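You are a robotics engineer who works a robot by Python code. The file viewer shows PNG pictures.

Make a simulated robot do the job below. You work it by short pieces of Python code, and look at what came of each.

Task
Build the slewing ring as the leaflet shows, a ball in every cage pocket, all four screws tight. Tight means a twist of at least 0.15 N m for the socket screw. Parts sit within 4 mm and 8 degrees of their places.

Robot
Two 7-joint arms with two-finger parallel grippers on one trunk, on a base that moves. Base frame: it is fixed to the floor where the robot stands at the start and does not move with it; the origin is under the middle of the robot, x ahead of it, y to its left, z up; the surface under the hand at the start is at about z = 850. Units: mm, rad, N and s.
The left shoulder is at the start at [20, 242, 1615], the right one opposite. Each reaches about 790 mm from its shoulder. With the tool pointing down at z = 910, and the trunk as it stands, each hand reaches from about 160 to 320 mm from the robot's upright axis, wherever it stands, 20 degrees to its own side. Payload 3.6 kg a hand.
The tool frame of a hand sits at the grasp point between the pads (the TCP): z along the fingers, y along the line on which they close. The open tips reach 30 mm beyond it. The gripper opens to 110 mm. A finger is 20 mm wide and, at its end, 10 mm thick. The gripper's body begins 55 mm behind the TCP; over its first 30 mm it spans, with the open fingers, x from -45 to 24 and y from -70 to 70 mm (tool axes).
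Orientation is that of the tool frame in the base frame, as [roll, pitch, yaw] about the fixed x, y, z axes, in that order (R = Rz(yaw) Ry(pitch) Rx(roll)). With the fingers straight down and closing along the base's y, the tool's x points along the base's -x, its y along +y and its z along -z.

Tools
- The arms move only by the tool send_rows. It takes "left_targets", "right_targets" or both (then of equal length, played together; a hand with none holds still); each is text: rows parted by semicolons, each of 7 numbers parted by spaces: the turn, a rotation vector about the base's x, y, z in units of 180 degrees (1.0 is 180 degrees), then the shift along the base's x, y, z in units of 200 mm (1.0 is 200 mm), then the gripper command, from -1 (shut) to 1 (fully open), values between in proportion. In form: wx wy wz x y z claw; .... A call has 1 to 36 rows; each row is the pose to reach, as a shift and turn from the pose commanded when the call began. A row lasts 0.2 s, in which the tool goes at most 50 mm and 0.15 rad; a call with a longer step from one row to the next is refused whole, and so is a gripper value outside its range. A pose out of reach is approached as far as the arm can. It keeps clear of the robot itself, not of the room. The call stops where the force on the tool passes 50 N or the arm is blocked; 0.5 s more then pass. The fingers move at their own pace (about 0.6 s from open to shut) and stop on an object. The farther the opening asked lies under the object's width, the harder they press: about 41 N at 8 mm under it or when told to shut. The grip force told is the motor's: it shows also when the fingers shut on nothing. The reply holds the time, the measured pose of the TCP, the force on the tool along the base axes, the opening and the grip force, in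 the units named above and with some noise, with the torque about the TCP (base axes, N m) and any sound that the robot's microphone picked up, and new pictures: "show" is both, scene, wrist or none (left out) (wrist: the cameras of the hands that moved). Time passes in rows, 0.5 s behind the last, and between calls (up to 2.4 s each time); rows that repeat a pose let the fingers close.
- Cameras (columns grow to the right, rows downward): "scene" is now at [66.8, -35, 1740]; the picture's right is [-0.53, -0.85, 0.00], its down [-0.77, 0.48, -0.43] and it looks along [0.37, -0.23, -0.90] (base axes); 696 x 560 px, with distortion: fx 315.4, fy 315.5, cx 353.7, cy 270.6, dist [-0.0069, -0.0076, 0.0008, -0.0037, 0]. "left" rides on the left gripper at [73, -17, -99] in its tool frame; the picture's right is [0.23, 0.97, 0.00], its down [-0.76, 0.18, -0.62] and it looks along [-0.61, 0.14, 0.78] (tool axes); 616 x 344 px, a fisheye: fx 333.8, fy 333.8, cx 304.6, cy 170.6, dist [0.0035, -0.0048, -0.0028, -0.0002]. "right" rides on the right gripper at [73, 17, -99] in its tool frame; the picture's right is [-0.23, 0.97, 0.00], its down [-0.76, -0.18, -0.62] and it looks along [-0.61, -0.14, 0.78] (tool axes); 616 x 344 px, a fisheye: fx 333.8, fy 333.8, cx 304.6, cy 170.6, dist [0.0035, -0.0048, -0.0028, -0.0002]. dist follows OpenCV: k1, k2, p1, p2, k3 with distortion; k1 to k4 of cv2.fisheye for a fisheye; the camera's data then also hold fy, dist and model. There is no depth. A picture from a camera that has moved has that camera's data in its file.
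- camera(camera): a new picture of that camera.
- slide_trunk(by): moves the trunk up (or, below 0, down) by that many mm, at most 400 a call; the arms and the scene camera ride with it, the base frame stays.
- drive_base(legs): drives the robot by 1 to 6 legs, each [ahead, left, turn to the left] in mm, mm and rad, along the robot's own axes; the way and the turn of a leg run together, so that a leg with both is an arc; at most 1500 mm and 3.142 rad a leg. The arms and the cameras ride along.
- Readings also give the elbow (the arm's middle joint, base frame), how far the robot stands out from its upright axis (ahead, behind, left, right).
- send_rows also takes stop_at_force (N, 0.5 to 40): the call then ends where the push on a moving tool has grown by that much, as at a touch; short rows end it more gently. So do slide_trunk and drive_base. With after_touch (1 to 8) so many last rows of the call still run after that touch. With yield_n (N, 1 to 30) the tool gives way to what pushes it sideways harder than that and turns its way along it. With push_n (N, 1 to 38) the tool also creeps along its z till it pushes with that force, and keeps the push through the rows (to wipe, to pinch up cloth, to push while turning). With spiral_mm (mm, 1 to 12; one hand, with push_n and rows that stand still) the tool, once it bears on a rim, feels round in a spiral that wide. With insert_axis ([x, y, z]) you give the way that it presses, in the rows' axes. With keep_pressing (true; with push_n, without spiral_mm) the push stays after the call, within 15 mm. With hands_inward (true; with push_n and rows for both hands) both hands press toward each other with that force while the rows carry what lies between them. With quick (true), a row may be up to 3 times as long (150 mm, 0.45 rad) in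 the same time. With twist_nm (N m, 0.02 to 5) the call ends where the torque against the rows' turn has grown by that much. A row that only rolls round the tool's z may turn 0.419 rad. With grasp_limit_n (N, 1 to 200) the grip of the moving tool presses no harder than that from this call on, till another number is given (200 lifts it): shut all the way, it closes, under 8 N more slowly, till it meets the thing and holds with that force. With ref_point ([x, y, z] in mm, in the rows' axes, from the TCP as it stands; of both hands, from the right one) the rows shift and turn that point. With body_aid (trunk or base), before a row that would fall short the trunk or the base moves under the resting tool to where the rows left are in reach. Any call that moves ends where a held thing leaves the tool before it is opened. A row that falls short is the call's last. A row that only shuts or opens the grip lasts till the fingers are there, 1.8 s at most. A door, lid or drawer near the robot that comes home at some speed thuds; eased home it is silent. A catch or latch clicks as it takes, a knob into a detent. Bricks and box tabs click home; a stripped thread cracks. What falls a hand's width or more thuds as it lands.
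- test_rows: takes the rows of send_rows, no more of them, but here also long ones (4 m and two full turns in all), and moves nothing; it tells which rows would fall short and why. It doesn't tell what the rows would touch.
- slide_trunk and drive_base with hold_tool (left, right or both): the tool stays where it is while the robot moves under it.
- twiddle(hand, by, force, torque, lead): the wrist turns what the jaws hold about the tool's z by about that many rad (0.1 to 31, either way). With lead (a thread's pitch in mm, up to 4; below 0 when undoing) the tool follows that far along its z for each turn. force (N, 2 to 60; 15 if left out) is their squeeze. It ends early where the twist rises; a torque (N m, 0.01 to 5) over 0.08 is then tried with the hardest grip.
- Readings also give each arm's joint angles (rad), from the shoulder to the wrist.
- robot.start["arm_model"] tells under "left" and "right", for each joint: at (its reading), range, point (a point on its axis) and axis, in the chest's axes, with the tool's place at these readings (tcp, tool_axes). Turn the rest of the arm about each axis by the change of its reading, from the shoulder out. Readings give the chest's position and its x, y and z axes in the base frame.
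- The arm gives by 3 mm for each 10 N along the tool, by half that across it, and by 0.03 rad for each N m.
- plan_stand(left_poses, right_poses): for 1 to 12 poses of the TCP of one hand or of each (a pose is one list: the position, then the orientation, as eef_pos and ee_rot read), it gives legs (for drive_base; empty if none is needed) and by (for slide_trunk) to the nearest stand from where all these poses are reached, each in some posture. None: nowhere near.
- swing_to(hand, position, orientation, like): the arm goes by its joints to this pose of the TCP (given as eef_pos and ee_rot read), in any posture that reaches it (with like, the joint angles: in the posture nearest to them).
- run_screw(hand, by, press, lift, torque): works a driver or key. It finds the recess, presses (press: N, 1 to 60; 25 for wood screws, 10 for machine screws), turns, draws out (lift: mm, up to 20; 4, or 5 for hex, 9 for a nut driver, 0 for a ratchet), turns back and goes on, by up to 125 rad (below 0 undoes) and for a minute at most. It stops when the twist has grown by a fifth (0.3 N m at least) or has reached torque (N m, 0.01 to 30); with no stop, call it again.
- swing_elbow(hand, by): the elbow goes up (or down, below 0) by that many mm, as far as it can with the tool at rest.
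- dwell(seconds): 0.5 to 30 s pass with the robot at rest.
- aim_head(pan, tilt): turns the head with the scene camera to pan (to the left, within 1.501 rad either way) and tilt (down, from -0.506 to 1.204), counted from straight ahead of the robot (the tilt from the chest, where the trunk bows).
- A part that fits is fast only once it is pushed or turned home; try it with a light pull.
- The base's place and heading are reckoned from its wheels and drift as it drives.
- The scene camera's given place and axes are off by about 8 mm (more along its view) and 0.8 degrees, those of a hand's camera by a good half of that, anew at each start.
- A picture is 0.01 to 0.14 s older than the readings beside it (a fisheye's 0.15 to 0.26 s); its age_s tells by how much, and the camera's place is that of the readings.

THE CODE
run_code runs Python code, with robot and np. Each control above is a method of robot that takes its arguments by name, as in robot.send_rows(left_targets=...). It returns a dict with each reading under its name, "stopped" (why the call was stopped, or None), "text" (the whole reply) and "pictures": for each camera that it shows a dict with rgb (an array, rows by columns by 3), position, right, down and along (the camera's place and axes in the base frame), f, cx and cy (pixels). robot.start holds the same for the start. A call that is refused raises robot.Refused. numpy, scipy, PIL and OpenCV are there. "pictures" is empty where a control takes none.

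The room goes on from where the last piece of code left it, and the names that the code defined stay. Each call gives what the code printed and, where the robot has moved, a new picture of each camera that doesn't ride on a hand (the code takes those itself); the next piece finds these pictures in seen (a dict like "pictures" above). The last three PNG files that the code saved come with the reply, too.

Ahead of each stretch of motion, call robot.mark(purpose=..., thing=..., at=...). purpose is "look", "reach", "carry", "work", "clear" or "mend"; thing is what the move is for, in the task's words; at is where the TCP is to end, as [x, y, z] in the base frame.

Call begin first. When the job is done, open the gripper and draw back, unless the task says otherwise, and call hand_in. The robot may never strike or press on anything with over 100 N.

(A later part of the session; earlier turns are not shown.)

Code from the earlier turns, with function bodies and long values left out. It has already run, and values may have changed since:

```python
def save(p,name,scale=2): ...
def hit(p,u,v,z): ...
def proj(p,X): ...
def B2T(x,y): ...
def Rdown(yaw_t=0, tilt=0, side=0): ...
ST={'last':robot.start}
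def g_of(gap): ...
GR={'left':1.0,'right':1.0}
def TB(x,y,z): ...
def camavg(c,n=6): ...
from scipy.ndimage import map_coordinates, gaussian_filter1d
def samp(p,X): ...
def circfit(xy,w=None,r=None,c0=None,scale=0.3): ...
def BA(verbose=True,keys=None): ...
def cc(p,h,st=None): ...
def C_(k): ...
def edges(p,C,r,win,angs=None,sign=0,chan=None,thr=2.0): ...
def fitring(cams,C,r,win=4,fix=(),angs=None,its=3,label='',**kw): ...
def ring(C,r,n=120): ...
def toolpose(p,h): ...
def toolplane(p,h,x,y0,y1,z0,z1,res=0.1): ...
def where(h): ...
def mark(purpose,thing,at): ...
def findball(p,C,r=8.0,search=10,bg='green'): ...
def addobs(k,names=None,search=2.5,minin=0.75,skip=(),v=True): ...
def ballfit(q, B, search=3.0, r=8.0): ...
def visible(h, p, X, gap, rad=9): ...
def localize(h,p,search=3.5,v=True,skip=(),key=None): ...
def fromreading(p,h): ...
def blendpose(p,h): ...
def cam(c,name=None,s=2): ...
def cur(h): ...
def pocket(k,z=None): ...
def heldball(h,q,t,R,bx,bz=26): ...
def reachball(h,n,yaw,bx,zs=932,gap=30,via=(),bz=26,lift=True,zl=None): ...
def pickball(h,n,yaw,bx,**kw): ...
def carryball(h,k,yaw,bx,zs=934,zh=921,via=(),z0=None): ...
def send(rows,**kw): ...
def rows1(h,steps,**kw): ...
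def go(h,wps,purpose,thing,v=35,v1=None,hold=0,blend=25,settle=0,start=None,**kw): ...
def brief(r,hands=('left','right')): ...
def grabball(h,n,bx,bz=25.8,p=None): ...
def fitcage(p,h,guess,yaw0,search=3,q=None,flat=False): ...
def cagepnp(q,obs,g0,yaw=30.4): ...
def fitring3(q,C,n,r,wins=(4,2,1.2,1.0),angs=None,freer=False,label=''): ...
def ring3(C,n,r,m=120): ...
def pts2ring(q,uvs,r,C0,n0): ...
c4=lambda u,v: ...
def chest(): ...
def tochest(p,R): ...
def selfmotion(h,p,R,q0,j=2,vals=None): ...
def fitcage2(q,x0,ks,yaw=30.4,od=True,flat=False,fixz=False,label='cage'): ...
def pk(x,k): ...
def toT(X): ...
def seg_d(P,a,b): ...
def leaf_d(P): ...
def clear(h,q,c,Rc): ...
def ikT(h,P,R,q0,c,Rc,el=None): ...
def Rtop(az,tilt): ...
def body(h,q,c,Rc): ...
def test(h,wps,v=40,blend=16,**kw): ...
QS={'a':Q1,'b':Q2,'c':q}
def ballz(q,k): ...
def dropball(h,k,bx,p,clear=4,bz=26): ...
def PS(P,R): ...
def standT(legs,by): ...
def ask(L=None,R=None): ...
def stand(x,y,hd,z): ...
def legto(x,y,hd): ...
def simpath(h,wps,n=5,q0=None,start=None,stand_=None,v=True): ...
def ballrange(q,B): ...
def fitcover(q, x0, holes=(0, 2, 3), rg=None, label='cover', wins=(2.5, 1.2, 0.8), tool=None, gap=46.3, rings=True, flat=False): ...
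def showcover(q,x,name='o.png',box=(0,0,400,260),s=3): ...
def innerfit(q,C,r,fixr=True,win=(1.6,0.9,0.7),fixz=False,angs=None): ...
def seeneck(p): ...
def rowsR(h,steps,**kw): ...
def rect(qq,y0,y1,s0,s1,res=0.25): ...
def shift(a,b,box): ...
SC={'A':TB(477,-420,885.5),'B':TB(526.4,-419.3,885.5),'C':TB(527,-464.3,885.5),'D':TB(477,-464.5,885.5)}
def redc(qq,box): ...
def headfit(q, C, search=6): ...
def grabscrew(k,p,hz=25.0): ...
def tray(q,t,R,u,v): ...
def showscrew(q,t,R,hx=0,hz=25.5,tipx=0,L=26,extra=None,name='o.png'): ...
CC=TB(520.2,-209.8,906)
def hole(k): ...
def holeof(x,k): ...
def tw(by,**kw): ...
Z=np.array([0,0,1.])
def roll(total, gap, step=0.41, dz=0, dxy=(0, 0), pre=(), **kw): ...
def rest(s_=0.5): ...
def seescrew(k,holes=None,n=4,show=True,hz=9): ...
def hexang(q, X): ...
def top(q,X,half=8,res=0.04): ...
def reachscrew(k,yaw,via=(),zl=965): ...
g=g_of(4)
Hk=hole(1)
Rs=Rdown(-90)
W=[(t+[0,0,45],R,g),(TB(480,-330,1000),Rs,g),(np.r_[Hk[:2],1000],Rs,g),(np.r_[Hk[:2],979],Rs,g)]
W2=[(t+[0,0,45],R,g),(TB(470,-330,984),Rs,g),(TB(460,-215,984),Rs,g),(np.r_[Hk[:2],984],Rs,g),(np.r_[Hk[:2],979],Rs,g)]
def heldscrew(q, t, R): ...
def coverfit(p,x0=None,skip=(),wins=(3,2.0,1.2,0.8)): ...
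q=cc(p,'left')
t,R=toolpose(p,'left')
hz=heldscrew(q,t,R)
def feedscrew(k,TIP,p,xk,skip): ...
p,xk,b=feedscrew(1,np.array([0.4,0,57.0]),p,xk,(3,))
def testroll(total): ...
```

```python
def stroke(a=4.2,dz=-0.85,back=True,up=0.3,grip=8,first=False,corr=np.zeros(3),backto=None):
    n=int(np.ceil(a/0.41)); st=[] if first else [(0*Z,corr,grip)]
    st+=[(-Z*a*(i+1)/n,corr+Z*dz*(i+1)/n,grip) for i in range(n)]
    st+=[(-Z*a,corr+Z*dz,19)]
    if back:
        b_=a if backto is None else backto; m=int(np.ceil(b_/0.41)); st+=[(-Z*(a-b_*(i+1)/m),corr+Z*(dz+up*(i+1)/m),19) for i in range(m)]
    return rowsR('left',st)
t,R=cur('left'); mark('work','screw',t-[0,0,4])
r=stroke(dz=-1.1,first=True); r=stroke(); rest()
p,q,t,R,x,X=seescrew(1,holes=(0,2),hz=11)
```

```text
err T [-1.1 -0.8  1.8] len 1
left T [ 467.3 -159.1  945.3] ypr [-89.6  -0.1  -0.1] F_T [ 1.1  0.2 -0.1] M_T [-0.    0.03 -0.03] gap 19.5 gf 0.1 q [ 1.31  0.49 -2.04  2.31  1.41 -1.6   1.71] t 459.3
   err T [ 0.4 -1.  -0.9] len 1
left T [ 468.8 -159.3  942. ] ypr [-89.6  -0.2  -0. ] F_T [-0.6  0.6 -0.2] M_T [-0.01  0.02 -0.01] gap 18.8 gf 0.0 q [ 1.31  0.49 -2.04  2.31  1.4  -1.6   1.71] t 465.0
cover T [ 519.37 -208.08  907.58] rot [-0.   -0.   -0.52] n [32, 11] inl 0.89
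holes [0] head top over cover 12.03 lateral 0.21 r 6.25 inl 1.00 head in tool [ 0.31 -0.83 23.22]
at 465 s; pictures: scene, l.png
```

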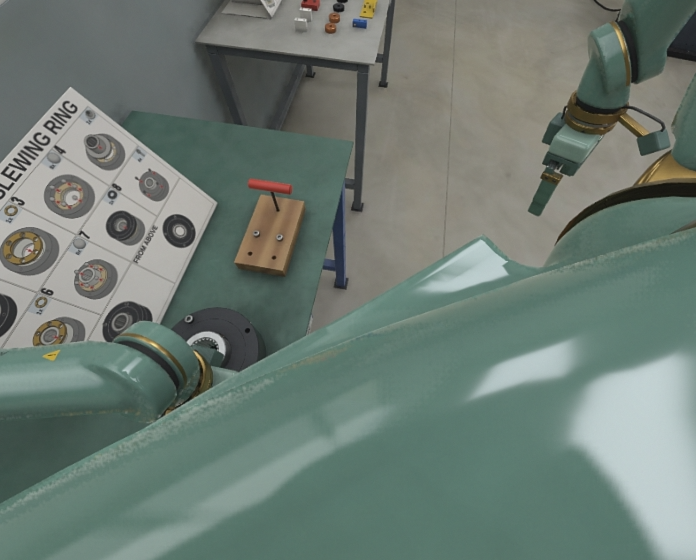

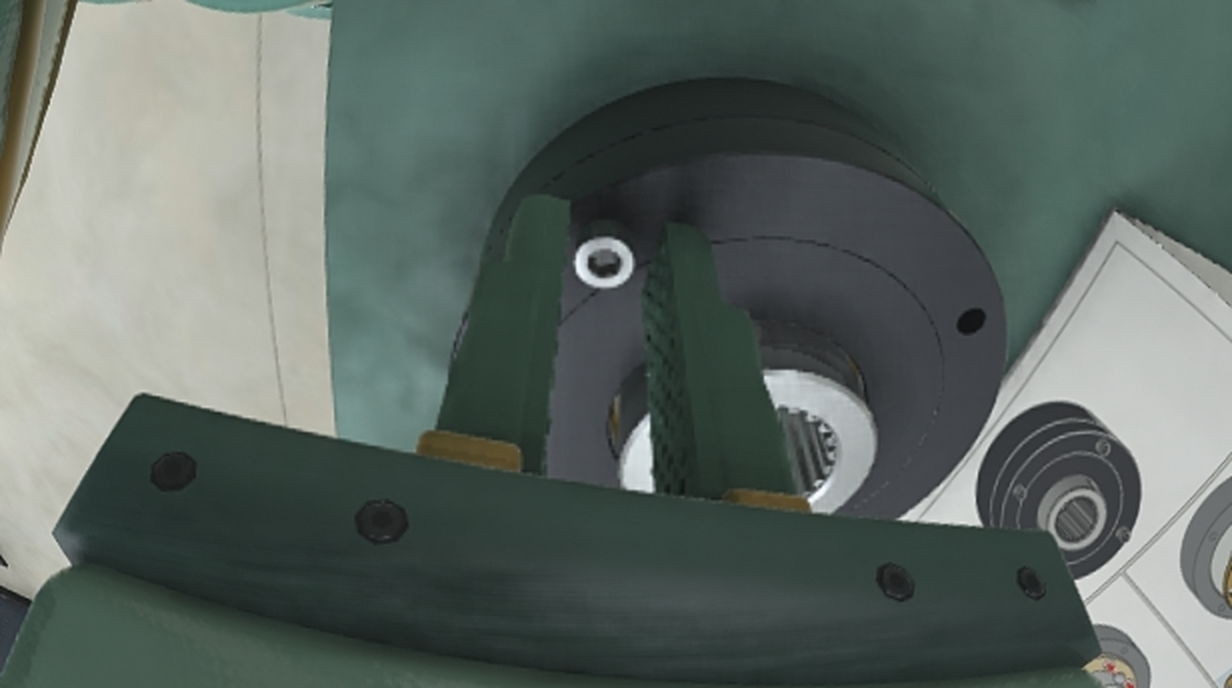

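```python
s=camavg('scene',16); sq=cc(s,'scene'); s6=QS['s6']
ref=shift(s6,s,(262,250,296,277)); ref2=shift(s6,s,(296,130,352,175)); print('ref',ref,ref2)
for nm,P_ in [('hole2',hole(2))]:
    u,v=np.round(proj(sq,P_)[0]).astype(int); d=shift(s6,s,(u-5,v-5,u+6,v+6))-ref; print(nm,(u,v),d,np.round(toT(hit(sq,u+d[0],v+d[1],906)-hit(sq,u,v,906)),2))
def linepts(q,C,r,win=1.6,n=240,tool=None,gp=20,thr=2.0):
    D=ring([0,0,0],1,n); tt=np.linspace(-win,win,33)+r; PP=C+D[:,None]*tt[None,:,None]
    v,ok=samp(q,PP.reshape(-1,3)); v=v.reshape(n,33,3).mean(2); ok=ok.reshape(n,33).all(1)
    if tool is not None: ok&=np.array([visible('left',tool,X,gp,1) for X in PP[:,16]])
    base=np.linspace(v[:,:4].mean(1),v[:,-4:].mean(1),33).T; G=gaussian_filter1d(np.abs(v-base),1.5,axis=1); j=G.argmax(1); ok&=(j>3)&(j<29)&(G.max(1)>thr)&(np.abs(v[:,0]-v[:,-1])<8)
    return PP[np.arange(n),j][ok]
Pg=linepts(q,x[:3],61.3,tool=p,gp=19); cg,rg_,res=circfit(Pg[:,:2],r=None,c0=x[:2],scale=0.2); print(len(Pg),np.round(B2T(*cg),2),rg_)
showcover(q,x,'o.png',(210,30,520,270),4)
```

```text
ref [-0.78809905 -0.84768534] [ 0.24993992 -0.50233865]
hole2 (np.int64(247), np.int64(329)) [0.49365854 0.8350198 ] [-1.31  1.24  0.  ]
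80 [ 519.9  -208.19] 61.214649350589845
at 465 s; pictures: o.png
```

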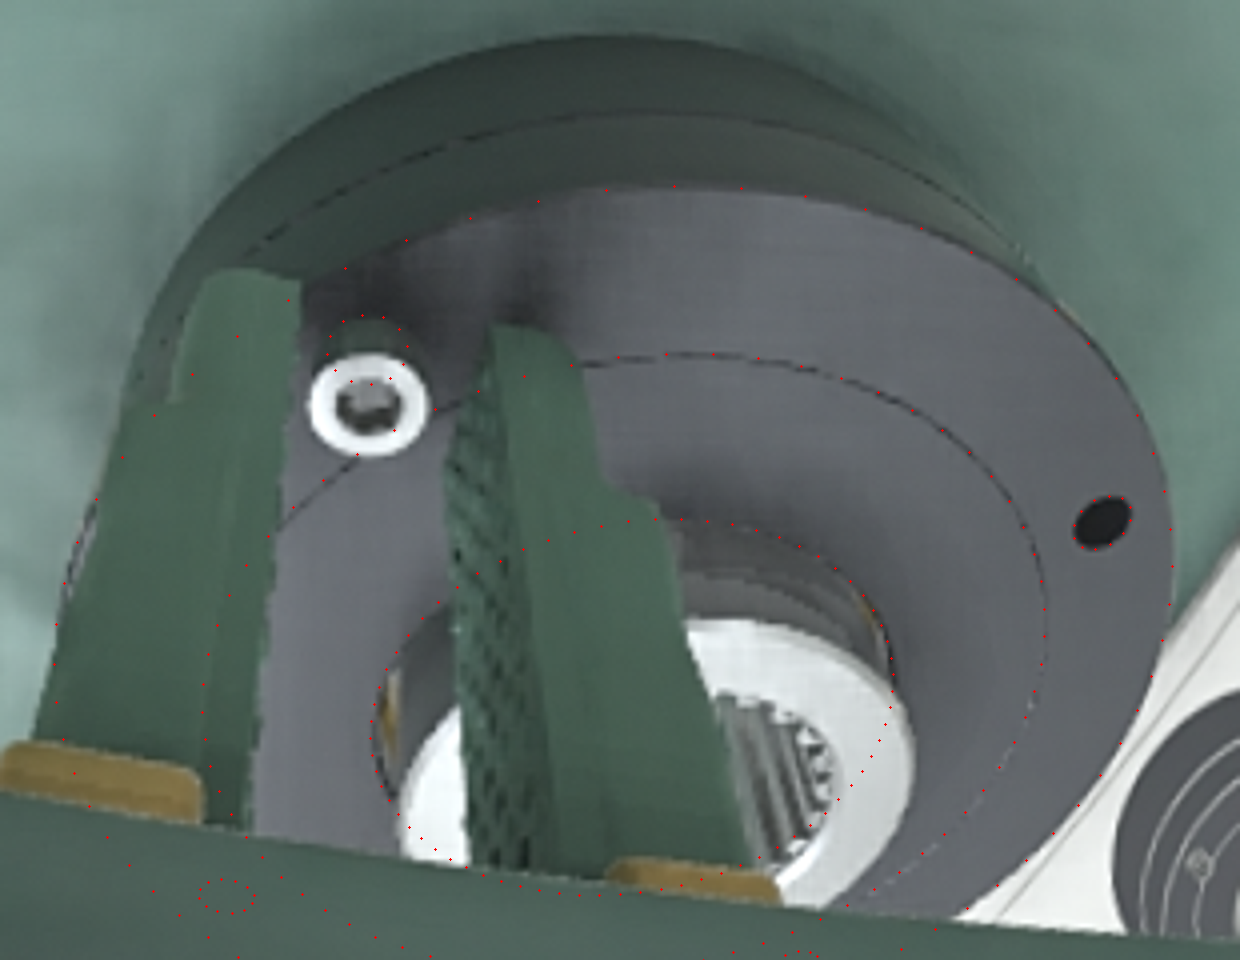

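```python
e=X-(t+R@[0,0,24.8]); print(np.round(toT(e),2)); assert np.linalg.norm(e)<3
r=stroke(corr=e,up=0); r=stroke(up=0); rest()
p,q,t,R,x,X=seescrew(1,holes=(0,2),hz=10)
```

```text
[-0.84  0.31  1.58]
   err T [-1.2 -0.7  2.1] len 1
left T [ 466.4 -158.7  945.7] ypr [-89.7  -0.1   0. ] F_T [ 0.9 -0.4 -0.1] M_T [0.02 0.01 0.04] gap 18.8 gf 0.2 q [ 1.3   0.48 -2.03  2.32  1.42 -1.62  1.72] t 470.6
   err T [ 0.4 -1.8 -1.2] len 1
left T [ 468.  -159.8  941.6] ypr [-89.8  -0.1   0.3] F_T [ 0.8 -0.1 -0.3] M_T [-0.02  0.03  0.03] gap 18.9 gf 0.0 q [ 1.3   0.48 -2.04  2.31  1.41 -1.61  1.72] t 476.3
cover T [ 519.1  -209.12  906.15] rot [-0.   -0.   -0.48] n [32, 14] inl 0.94
holes [0] head top over cover 10.39 lateral 0.19 r 6.27 inl 1.00 head in tool [ 0.98  0.21 24.81]
at 477 s; pictures: scene, l.png
```

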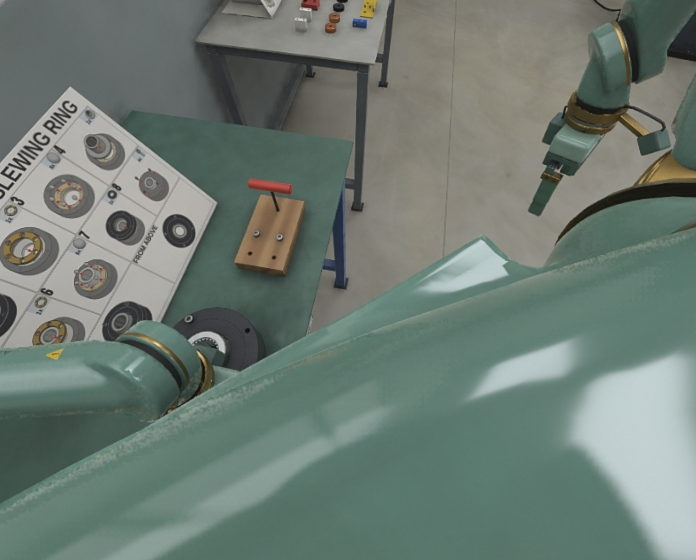

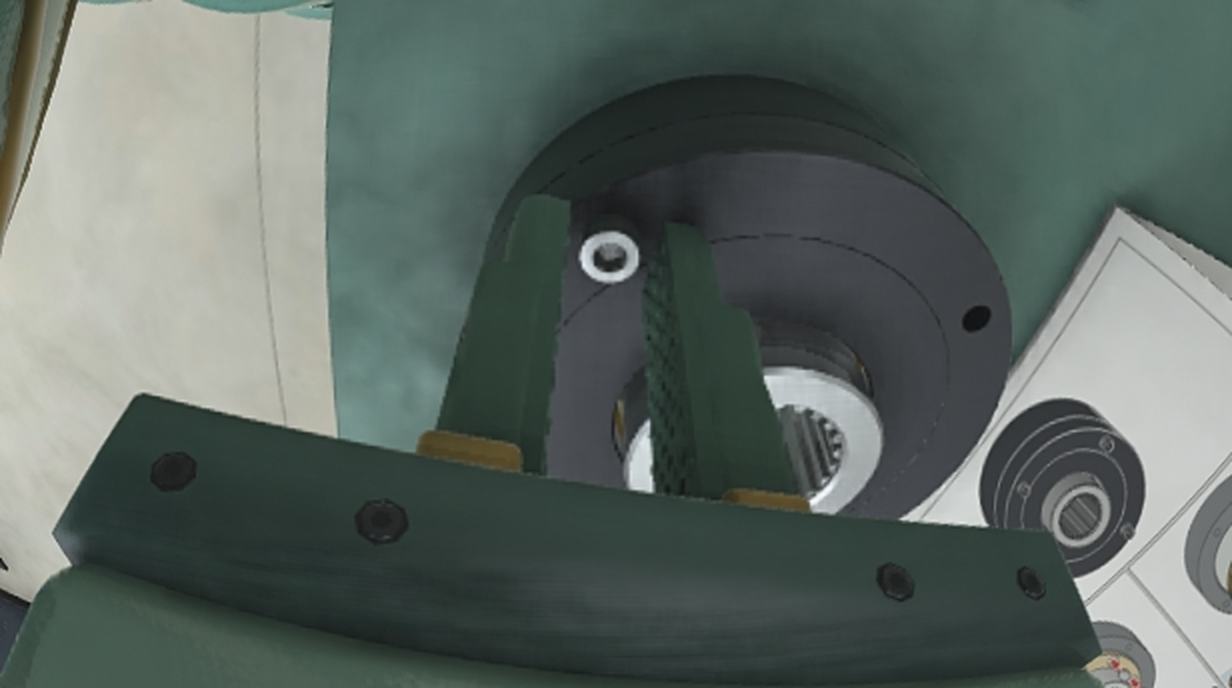

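```python
e=X-(t+R@[0,0,25.0]); e=e*(np.abs(e)>0.5)*0.6; print(np.round(toT(e),2)); assert np.linalg.norm(e)<3
r=stroke(corr=e,up=0.1); r=stroke(up=0.1); r=stroke(a=3.6,dz=-0.5,back=False); rest()
p,q,t,R,x,X=seescrew(1,holes=(0,2),hz=8.5)
```

```text
[0.13 0.59 0.  ]
   err T [ 0.8 -0.6  0.6] len 1
left T [ 468.5 -158.   942.6] ypr [-89.8   0.1   0.1] F_T [ 0.6 -0.2 -0.3] M_T [0.01 0.04 0.  ] gap 18.8 gf 0.0 q [ 1.29  0.49 -2.02  2.31  1.41 -1.63  1.71] t 482.5
   err T [ 0.9 -1.2  0.6] len 1
left T [ 468.6 -158.6  941.9] ypr [-89.6  -0.2   0.2] F_T [ 0.4 -0.1  0.8] M_T [-0.03 -0.   -0.01] gap 18.8 gf 0.0 q [ 1.29  0.49 -2.03  2.31  1.4  -1.62  1.71] t 488.4
   err T [ 0.4 -1.1  1.4] len 0
left T [ 468.1 -158.4  942.2] ypr [63.6 -0.2  0.2] F_T [-0.4  0.2  0.1] M_T [ 0.01 -0.03  0.04] gap 18.6 gf 0.1 q [ 1.52  0.35 -2.26  2.3   1.34 -1.33 -1.85] t 491.5
cover T [ 519.42 -208.55  908.18] rot [-0.   -0.   -0.01] n [32, 27] inl 0.84
holes [0] head top over cover 7.70 lateral 0.09 r 6.22 inl 0.96 head in tool [-0.43 -0.19 25.85]
at 492 s; pictures: scene, l.png
```

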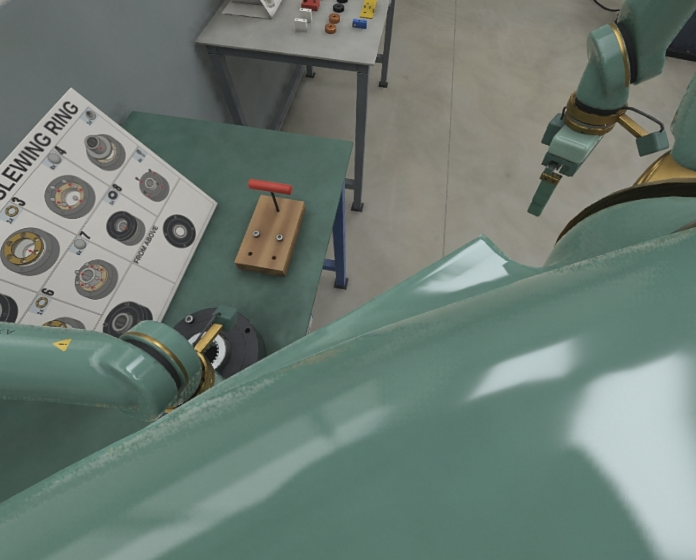

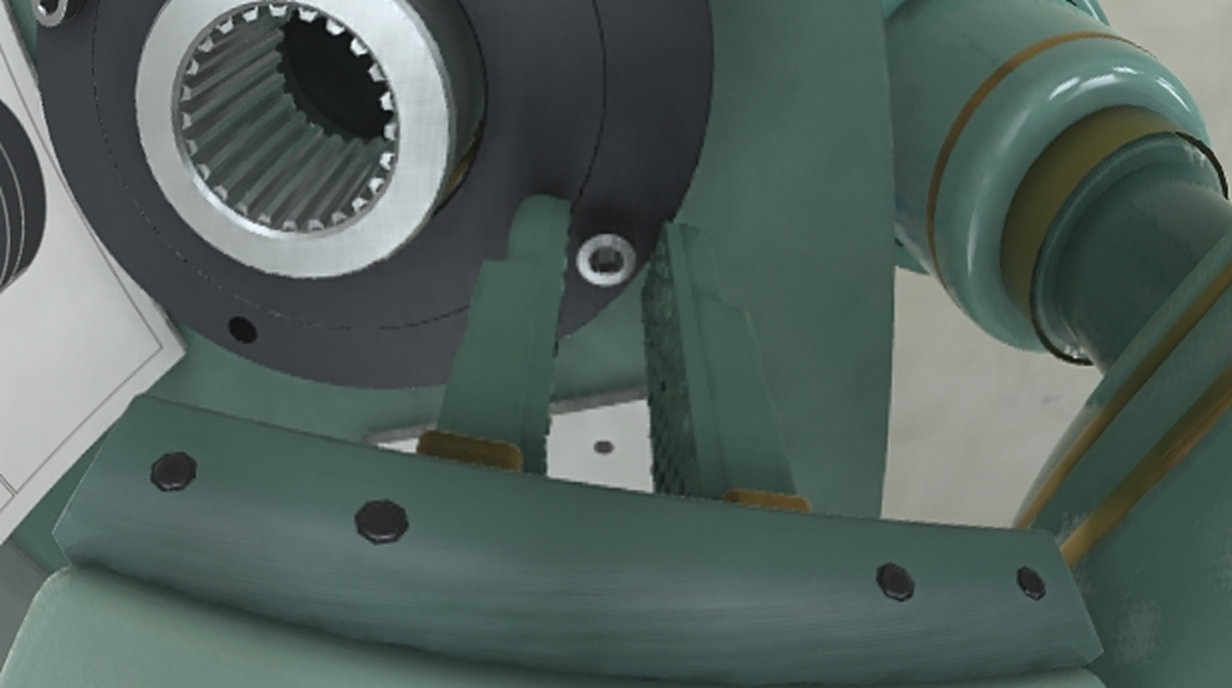

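```python
p=reachscrew('C',-90,via=[(TB(490,-270,966),-230),(TB(510,-380,960),-150)],zl=964); save(p,'a.png',2)
grabscrew('C',p)
t,R=cur('left'); g=g_of(4); Hk=hole(0); Rs=Rdown(-50)
W=[(t+[0,0,45],R,g),(TB(575,-340,986),Rdown(-76),g),(TB(580,-215,986),Rdown(-58),g),(np.r_[Hk[:2],985],Rs,g),(np.r_[Hk[:2],979],Rs,g)]
simpath('left',W,n=2)
r=go('left',W,'carry','screw',v=36,v1=4,blend=12,settle=0.5)
p=camavg('left',5); save(p,'l.png',2); q=cc(p,'left'); t,R=toolpose(p,'left')
hz=heldscrew(q,t,R); xk=coverfit(p,skip=(1,3)); showscrew(q,t,R,hz=hz,L=25.3,extra=ring(holeof(xk,0),4.5,20))
```

```text
NOT MOVED: left hand would fall short: row 26, 27, 28, 29, 30, 31 (row 26: joint 7 at its end (1 is at the shoulder); short by 5.0 mm and 2.67 rad; another posture of the arm reaches the last pose; with body_aid the robot looks for a place from which the rows are in reach)
Traceback (most recent call last):
  File "code172", line 2, in <module>
    p=reachscrew('C',-90,via=[(TB(490,-270,966),-230),(TB(510,-380,960),-150)],zl=964); save(p,'a.png',2)
  File "code165", line 7, in reachscrew
    go('left',W,'reach','screw',v=40,v1=5,blend=14,settle=0.5); return camavg('left',3)
    ~~^^^^^^^^^^^^^^^^^^^^^^^^^^^^^^^^^^^^^^^^^^^^^^^^^^^^^^^^
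  File "code54", line 22, in go
    if 'every row' not in t['text']: print('NOT MOVED:',t['text']); raise RuntimeError('reach')
                                                                    ^^^^^^^^^^^^^^^^^^^^^^^^^^^
RuntimeError: reach
at 492 s; pictures: scene
```

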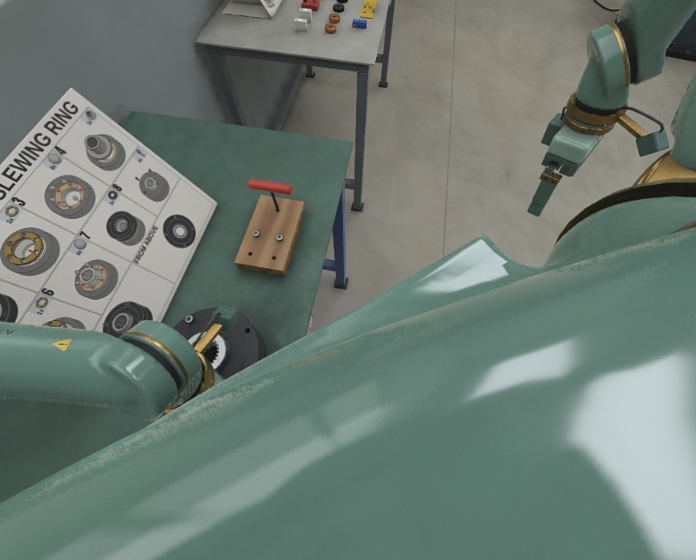

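```python
p=reachscrew('C',-140,via=[(TB(490,-270,966),-240),(TB(510,-380,960),-180)],zl=964); save(p,'a.png',2)
grabscrew('C',p)
t,R=cur('left'); g=g_of(4); Hk=hole(0); Rs=Rdown(-50)
W=[(t+[0,0,45],R,g),(TB(575,-340,986),Rdown(-105),g),(TB(580,-215,986),Rdown(-66),g),(np.r_[Hk[:2],985],Rs,g),(np.r_[Hk[:2],979],Rs,g)]
simpath('left',W,n=2)
r=go('left',W,'carry','screw',v=36,v1=4,blend=12,settle=0.5)
p=camavg('left',5); save(p,'l.png',2); q=cc(p,'left'); t,R=toolpose(p,'left')
hz=heldscrew(q,t,R); xk=coverfit(p,skip=(1,3)); showscrew(q,t,R,hz=hz,L=25.3,extra=ring(holeof(xk,0),4.5,20))
```

```text
err T [-0.4 -0.1  1.4] len 312
   settled err T [ 0.1 -0.5  1. ]
left T [ 527.  -463.6  926.1] ypr [-1.399e+02 -1.000e-01 -1.000e-01] F_T [ 0.1 -0.3 -0.4] M_T [-0.01  0.04 -0.01] gap 25.2 gf 0.1 q [ 1.4  -0.23 -2.04  0.77  2.09 -1.32 -0.22] t 497.6
shift [  0.4  -1.1 -15.3]
   err T [-1.3 -1.2  1.4] len 15
left T [ 526.  -465.5  911.2] ypr [-1.399e+02  2.000e-01 -1.000e-01] F_T [ 0.2 -0.3  0.5] M_T [-0.   -0.02 -0.01] gap 22.1 gf 0.0 q [ 1.34 -0.27 -2.04  0.67  2.08 -1.32 -0.27] t 498.6
head in tool [ 0.99 -0.51 25.92] r 6.25
   err T [-0.3 -1.3  1.7] len 1
left T [ 527.7 -464.9  910.5] ypr [-1.399e+02  1.000e-01 -1.000e-01] F_T [ 0.2 -1.   2.3] M_T [-0.03  0.02 -0.02] gap 12.2 gf 20.6 q [ 1.34 -0.26 -2.04  0.68  2.07 -1.32 -0.27] t 499.9
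[ 528. -464.  955.] [ 1.47 -0.19 -2.02  0.87  2.11 -1.36 -0.17] e 0.000 elbow [ 585. -204. 1259.]
[ 575. -340.  986.] [ 1.75  0.2  -2.21  1.63  1.98 -1.11  0.65] e 0.000 elbow [ 687. -130. 1341.]
[ 580. -215.  986.] [ 1.88  0.45 -2.4   2.11  1.65 -0.99  1.57] e 0.000 elbow [ 727.  -59. 1371.]
[ 571. -158.  985.] [ 1.88  0.57 -2.46  2.31  1.47 -1.03  2.01] e 0.000 elbow [ 742.  -24. 1366.]
[ 571. -158.  979.] [ 1.86  0.56 -2.46  2.29  1.45 -1.03  2.01] e 0.000 elbow [ 742.  -26. 1361.]
{'upper': [178, 203, 332], 'fore': [159, 217, 227], 'wrist': [142, 373, 166], 'hand': [103, 365, 137], 'cam': [132, 398, 169]}
   err T [-1.2  0.8 -0.5] len 316
   settled err T [-1.2  0.7 -0.5]
left T [ 569.2 -157.6  977.2] ypr [-49.9  -0.2  -0. ] F_T [-0.6 -0.2 -0.4] M_T [-0.03  0.02 -0.04] gap 11.9 gf 40.4 q [ 1.67  0.71 -2.22  2.3   1.51 -1.29  2.  ] t 504.1
held head z 24.7 score 66
cover T [ 519.58 -208.49  906.86] rot [ 0.    0.   -0.04] n [27, 32, 15] inl 0.92
holes [0, 2]
at 504 s; pictures: scene, a.png, l.png, o.png
```

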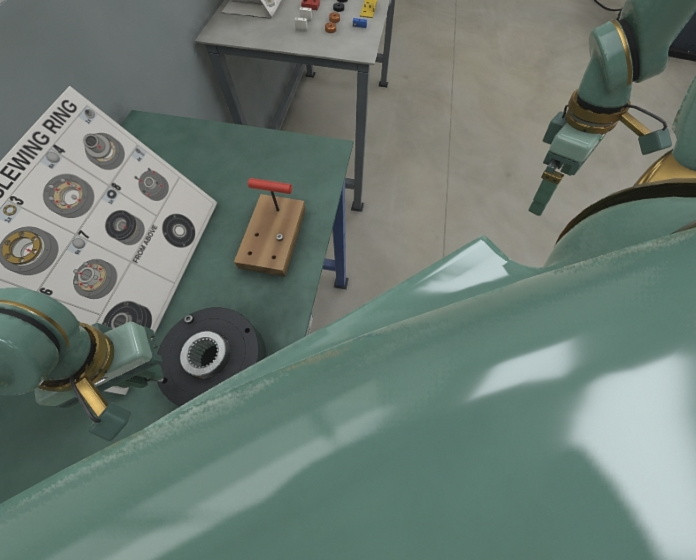

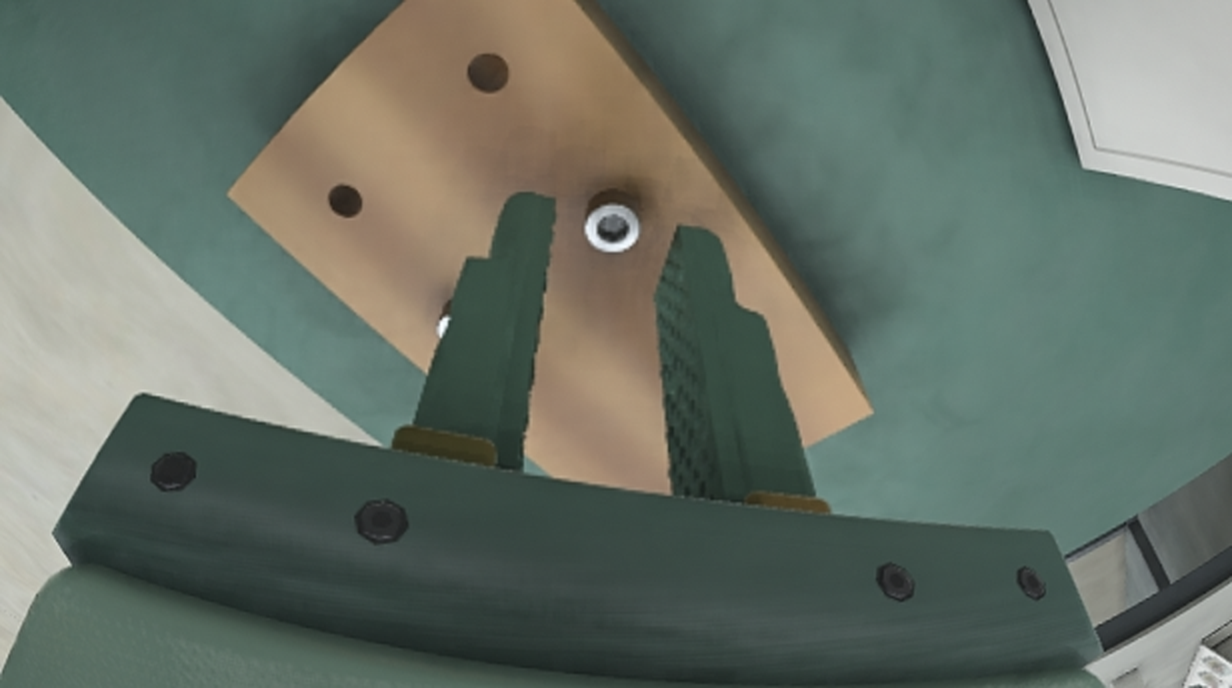

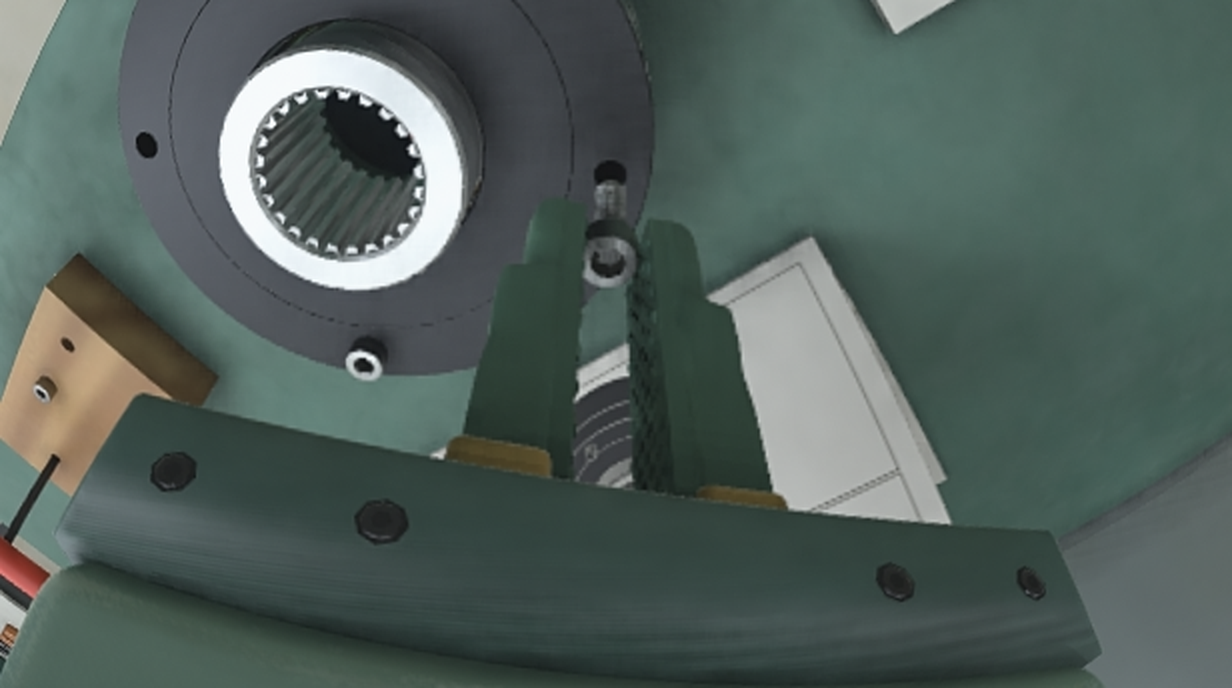

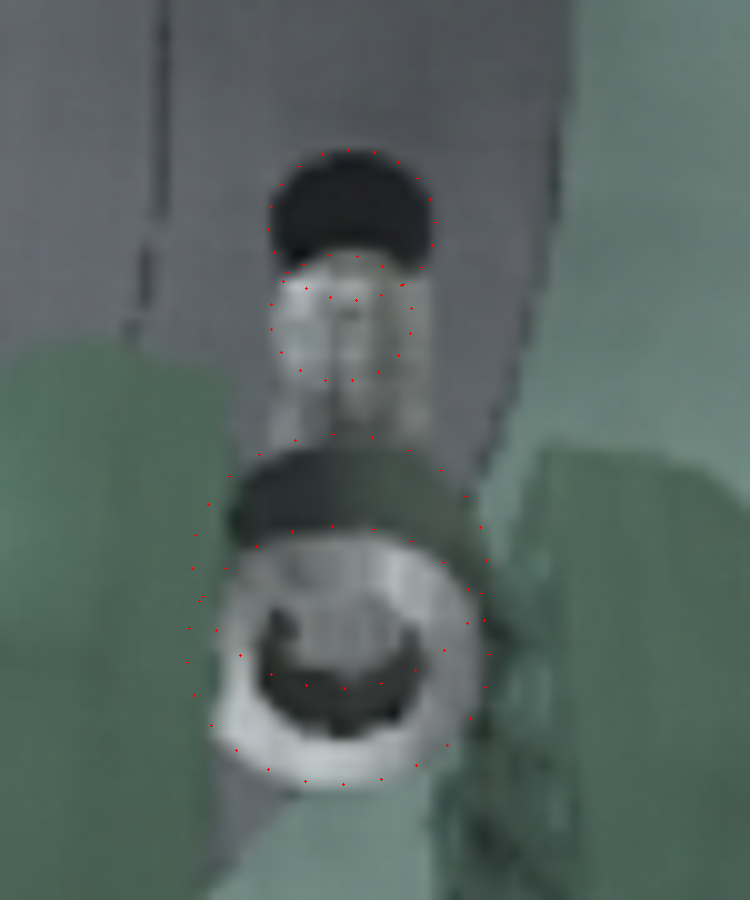

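```python
p,xk,b=feedscrew(0,np.array([0.2,0.5,58.0]),p,xk,(1,3))
assert 19<58.0-b[2]<23.5
testroll(4.6)
t,R=cur('left'); mark('work','screw',t-[0,0,4])
r=stroke(a=4.6,dz=-1.1,first=True,up=0.5); r=stroke(a=4.6,dz=-0.9,up=0.2); r=stroke(a=4.6,dz=-0.9,up=0.1); rest()
p,q,t,R,x,X=seescrew(0,holes=(2,),hz=11)
```

```text
to hole [  0.42  -0.32 -12.61]
   err T [-0.4 -1.2  0.7] len 9
left T [ 570.5 -159.8  969.3] ypr [-49.9  -0.2  -0. ] F_T [ 1.2  0.4 -0.4] M_T [-0.03  0.01  0.02] gap 11.9 gf 40.6 q [ 1.65  0.7  -2.22  2.28  1.49 -1.28  2.  ] t 504.9
cover T [ 519.83 -210.01  904.73] rot [ 0.   -0.   -0.11] n [23, 32, 19] inl 0.86
holes [0, 2]
to hole [ 0.45  0.16 -6.75]
left T [ 570.9 -160.   967. ] ypr [-49.9  -0.2  -0. ] F_T [-0.3  0.8  0.5] M_T [ 0.02  0.07 -0.01] gap 11.9 gf 40.8 q [ 1.64  0.7  -2.22  2.27  1.48 -1.28  1.99] t 505.9
   !! ["stopped in row 2 (left hand): the force on the tool changed by as much as was asked; the commanded pose now lies on the row's line, as far along as the tool got"]
cover T [ 519.04 -209.01  907.12] rot [ 0.   -0.    0.08] n [32, 18] inl 0.94
holes [2]
hole in tool [ 2.37  0.4  59.19] tip depth -1.2
Traceback (most recent call last):
  File "code174", line 3, in <module>
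    assert 19<58.0-b[2]<23.5
           ^^^^^^^^^^^^^^^^^
AssertionError
at 506 s; pictures: scene, l.png
```

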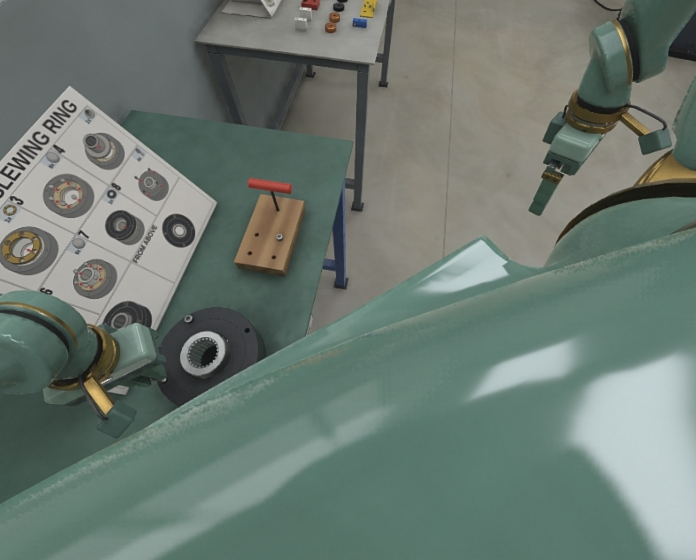

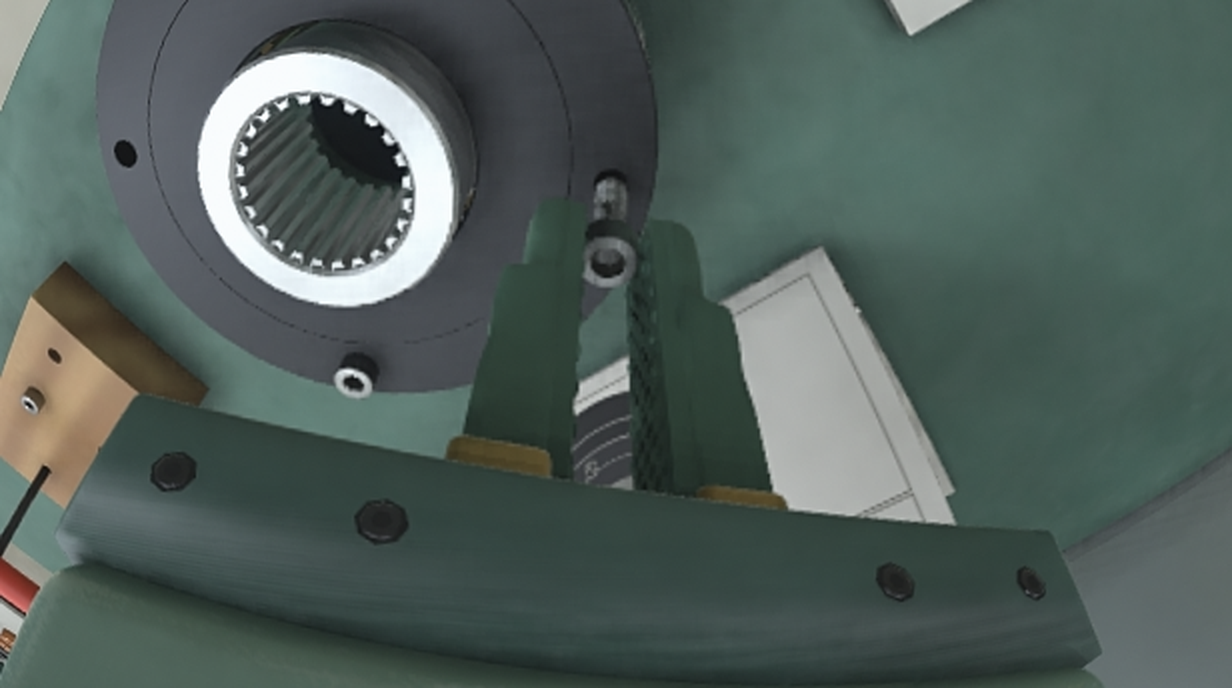

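```python
p=camavg('left',6); q=cc(p,'left'); t,R=toolpose(p,'left'); hz=heldscrew(q,t,R); xk=coverfit(p,xk,(1,3),wins=(2,1.2,0.8)); b=R.T@(holeof(xk,0)-t); print(np.round(b,2))
showscrew(q,t,R,hz=hz,L=25.3,extra=ring(holeof(xk,0),4.5,20))
```

```text
held head z 28.9 score 65
cover T [ 519.13 -209.28  906.99] rot [ 0.    0.   -0.08] n [18, 32, 22] inl 0.82
holes [0, 2]
[ 1.91  0.31 59.33]
at 506 s; pictures: o.png
```

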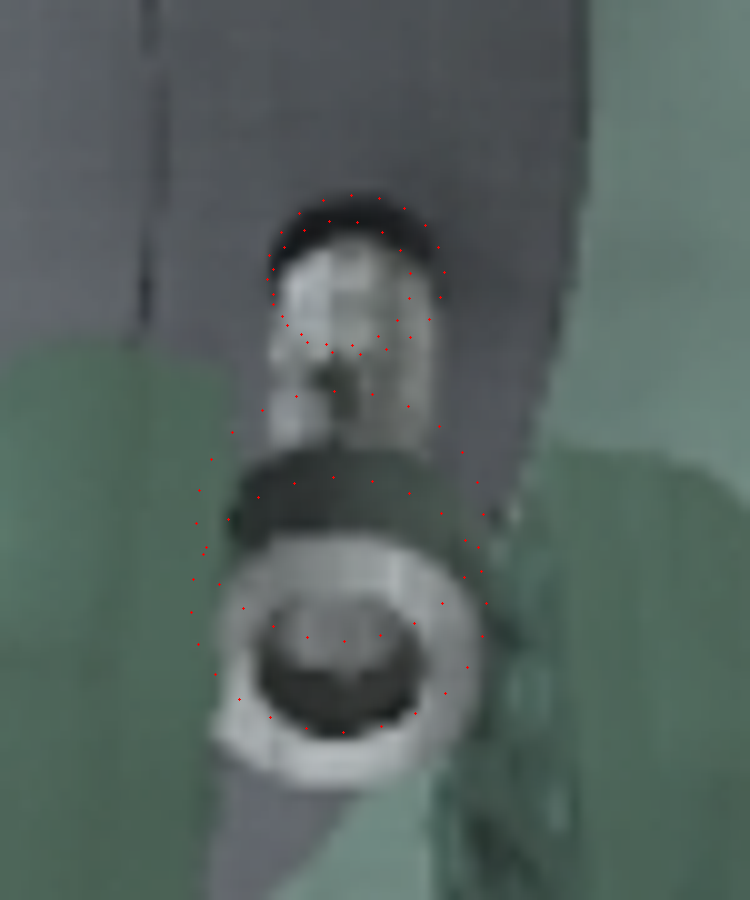

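```python
d=R@np.array([1.4,0,0]); mark('carry','screw',t+d-[0,0,23])
r=rows1('left',[(d[0],d[1],z,4) for z in (0,-1.2,-2.6,-4.5,-8,-12,-16,-19,-20.5,-21.5,-22.5,-23.5,-24.5,-25.5)],stop_at_force=4)
p=camavg('left',3); t,R=toolpose(p,'left'); xk=coverfit(p,xk,(0,1,3),wins=(2.5,1.5,0.8)); b=R.T@(holeof(xk,0)-t); print('hole in tool',np.round(b,2),'tip depth %.1f'%(58-b[2])); save(p,'a.png',2)
assert 19<58.0-b[2]<23.5
testroll(4.6)
t,R=cur('left'); mark('work','screw',t-[0,0,4])
r=stroke(a=4.6,dz=-1.1,first=True,up=0.5); r=stroke(a=4.6,dz=-0.9,up=0.2); r=stroke(a=4.6,dz=-0.9,up=0.1); rest()
p,q,t,R,x,X=seescrew(0,holes=(2,),hz=11)
```

```text
left T [ 570.6 -159.1  944.1] ypr [-49.9  -0.2  -0. ] F_T [0.6 0.7 1.7] M_T [0.02 0.01 0.  ] gap 11.8 gf 41.1 q [ 1.53  0.72 -2.18  2.23  1.42 -1.31  1.98] t 508.9
   !! ["stopped in row 13 (left hand): the force on the tool changed by as much as was asked; the commanded pose now lies on the row's line, as far along as the tool got"]
cover T [ 519.48 -209.15  907.1 ] rot [0.   0.   0.12] n [32, 31] inl 0.95
holes [2]
hole in tool [ 0.66 -0.05 37.21] tip depth 20.8
4.6 12 every row is in reach
   err T [ 0.1 -1.2  0.1] len 1
left T [ 570.4 -159.2  943.8] ypr [-49.7  -0.2   0.1] F_T [ 0.4 -0.2 -0.4] M_T [-0.02 -0.02  0.03] gap 18.8 gf 0.0 q [ 1.39  0.77 -2.02  2.23  1.45 -1.45  1.97] t 514.5
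   err T [-0.3  0.1  0.3] len 1
left T [ 570.  -158.   943.3] ypr [-49.7  -0.1   0.1] F_T [-0.2 -0.8 -0.1] M_T [ 0.03 -0.01 -0.01] gap 18.8 gf 0.0 q [ 1.38  0.78 -2.01  2.23  1.45 -1.46  1.97] t 520.6
   err T [ 0.8  0.4 -0.7] len 1
left T [ 571.1 -157.7  941.5] ypr [-49.7  -0.2   0.3] F_T [ 0.9 -0.3  0.1] M_T [-0.    0.04 -0.01] gap 19.1 gf 0.2 q [ 1.37  0.78 -2.    2.22  1.45 -1.46  1.97] t 526.7
cover T [ 519.66 -209.27  907.41] rot [0. 0. 0.] n [32, 26] inl 0.95
holes [2] head top over cover 10.43 lateral 0.11 r 6.27 inl 0.98 head in tool [ 0.43 -0.35 24.04]
at 527 s; pictures: scene, a.png, l.png
```

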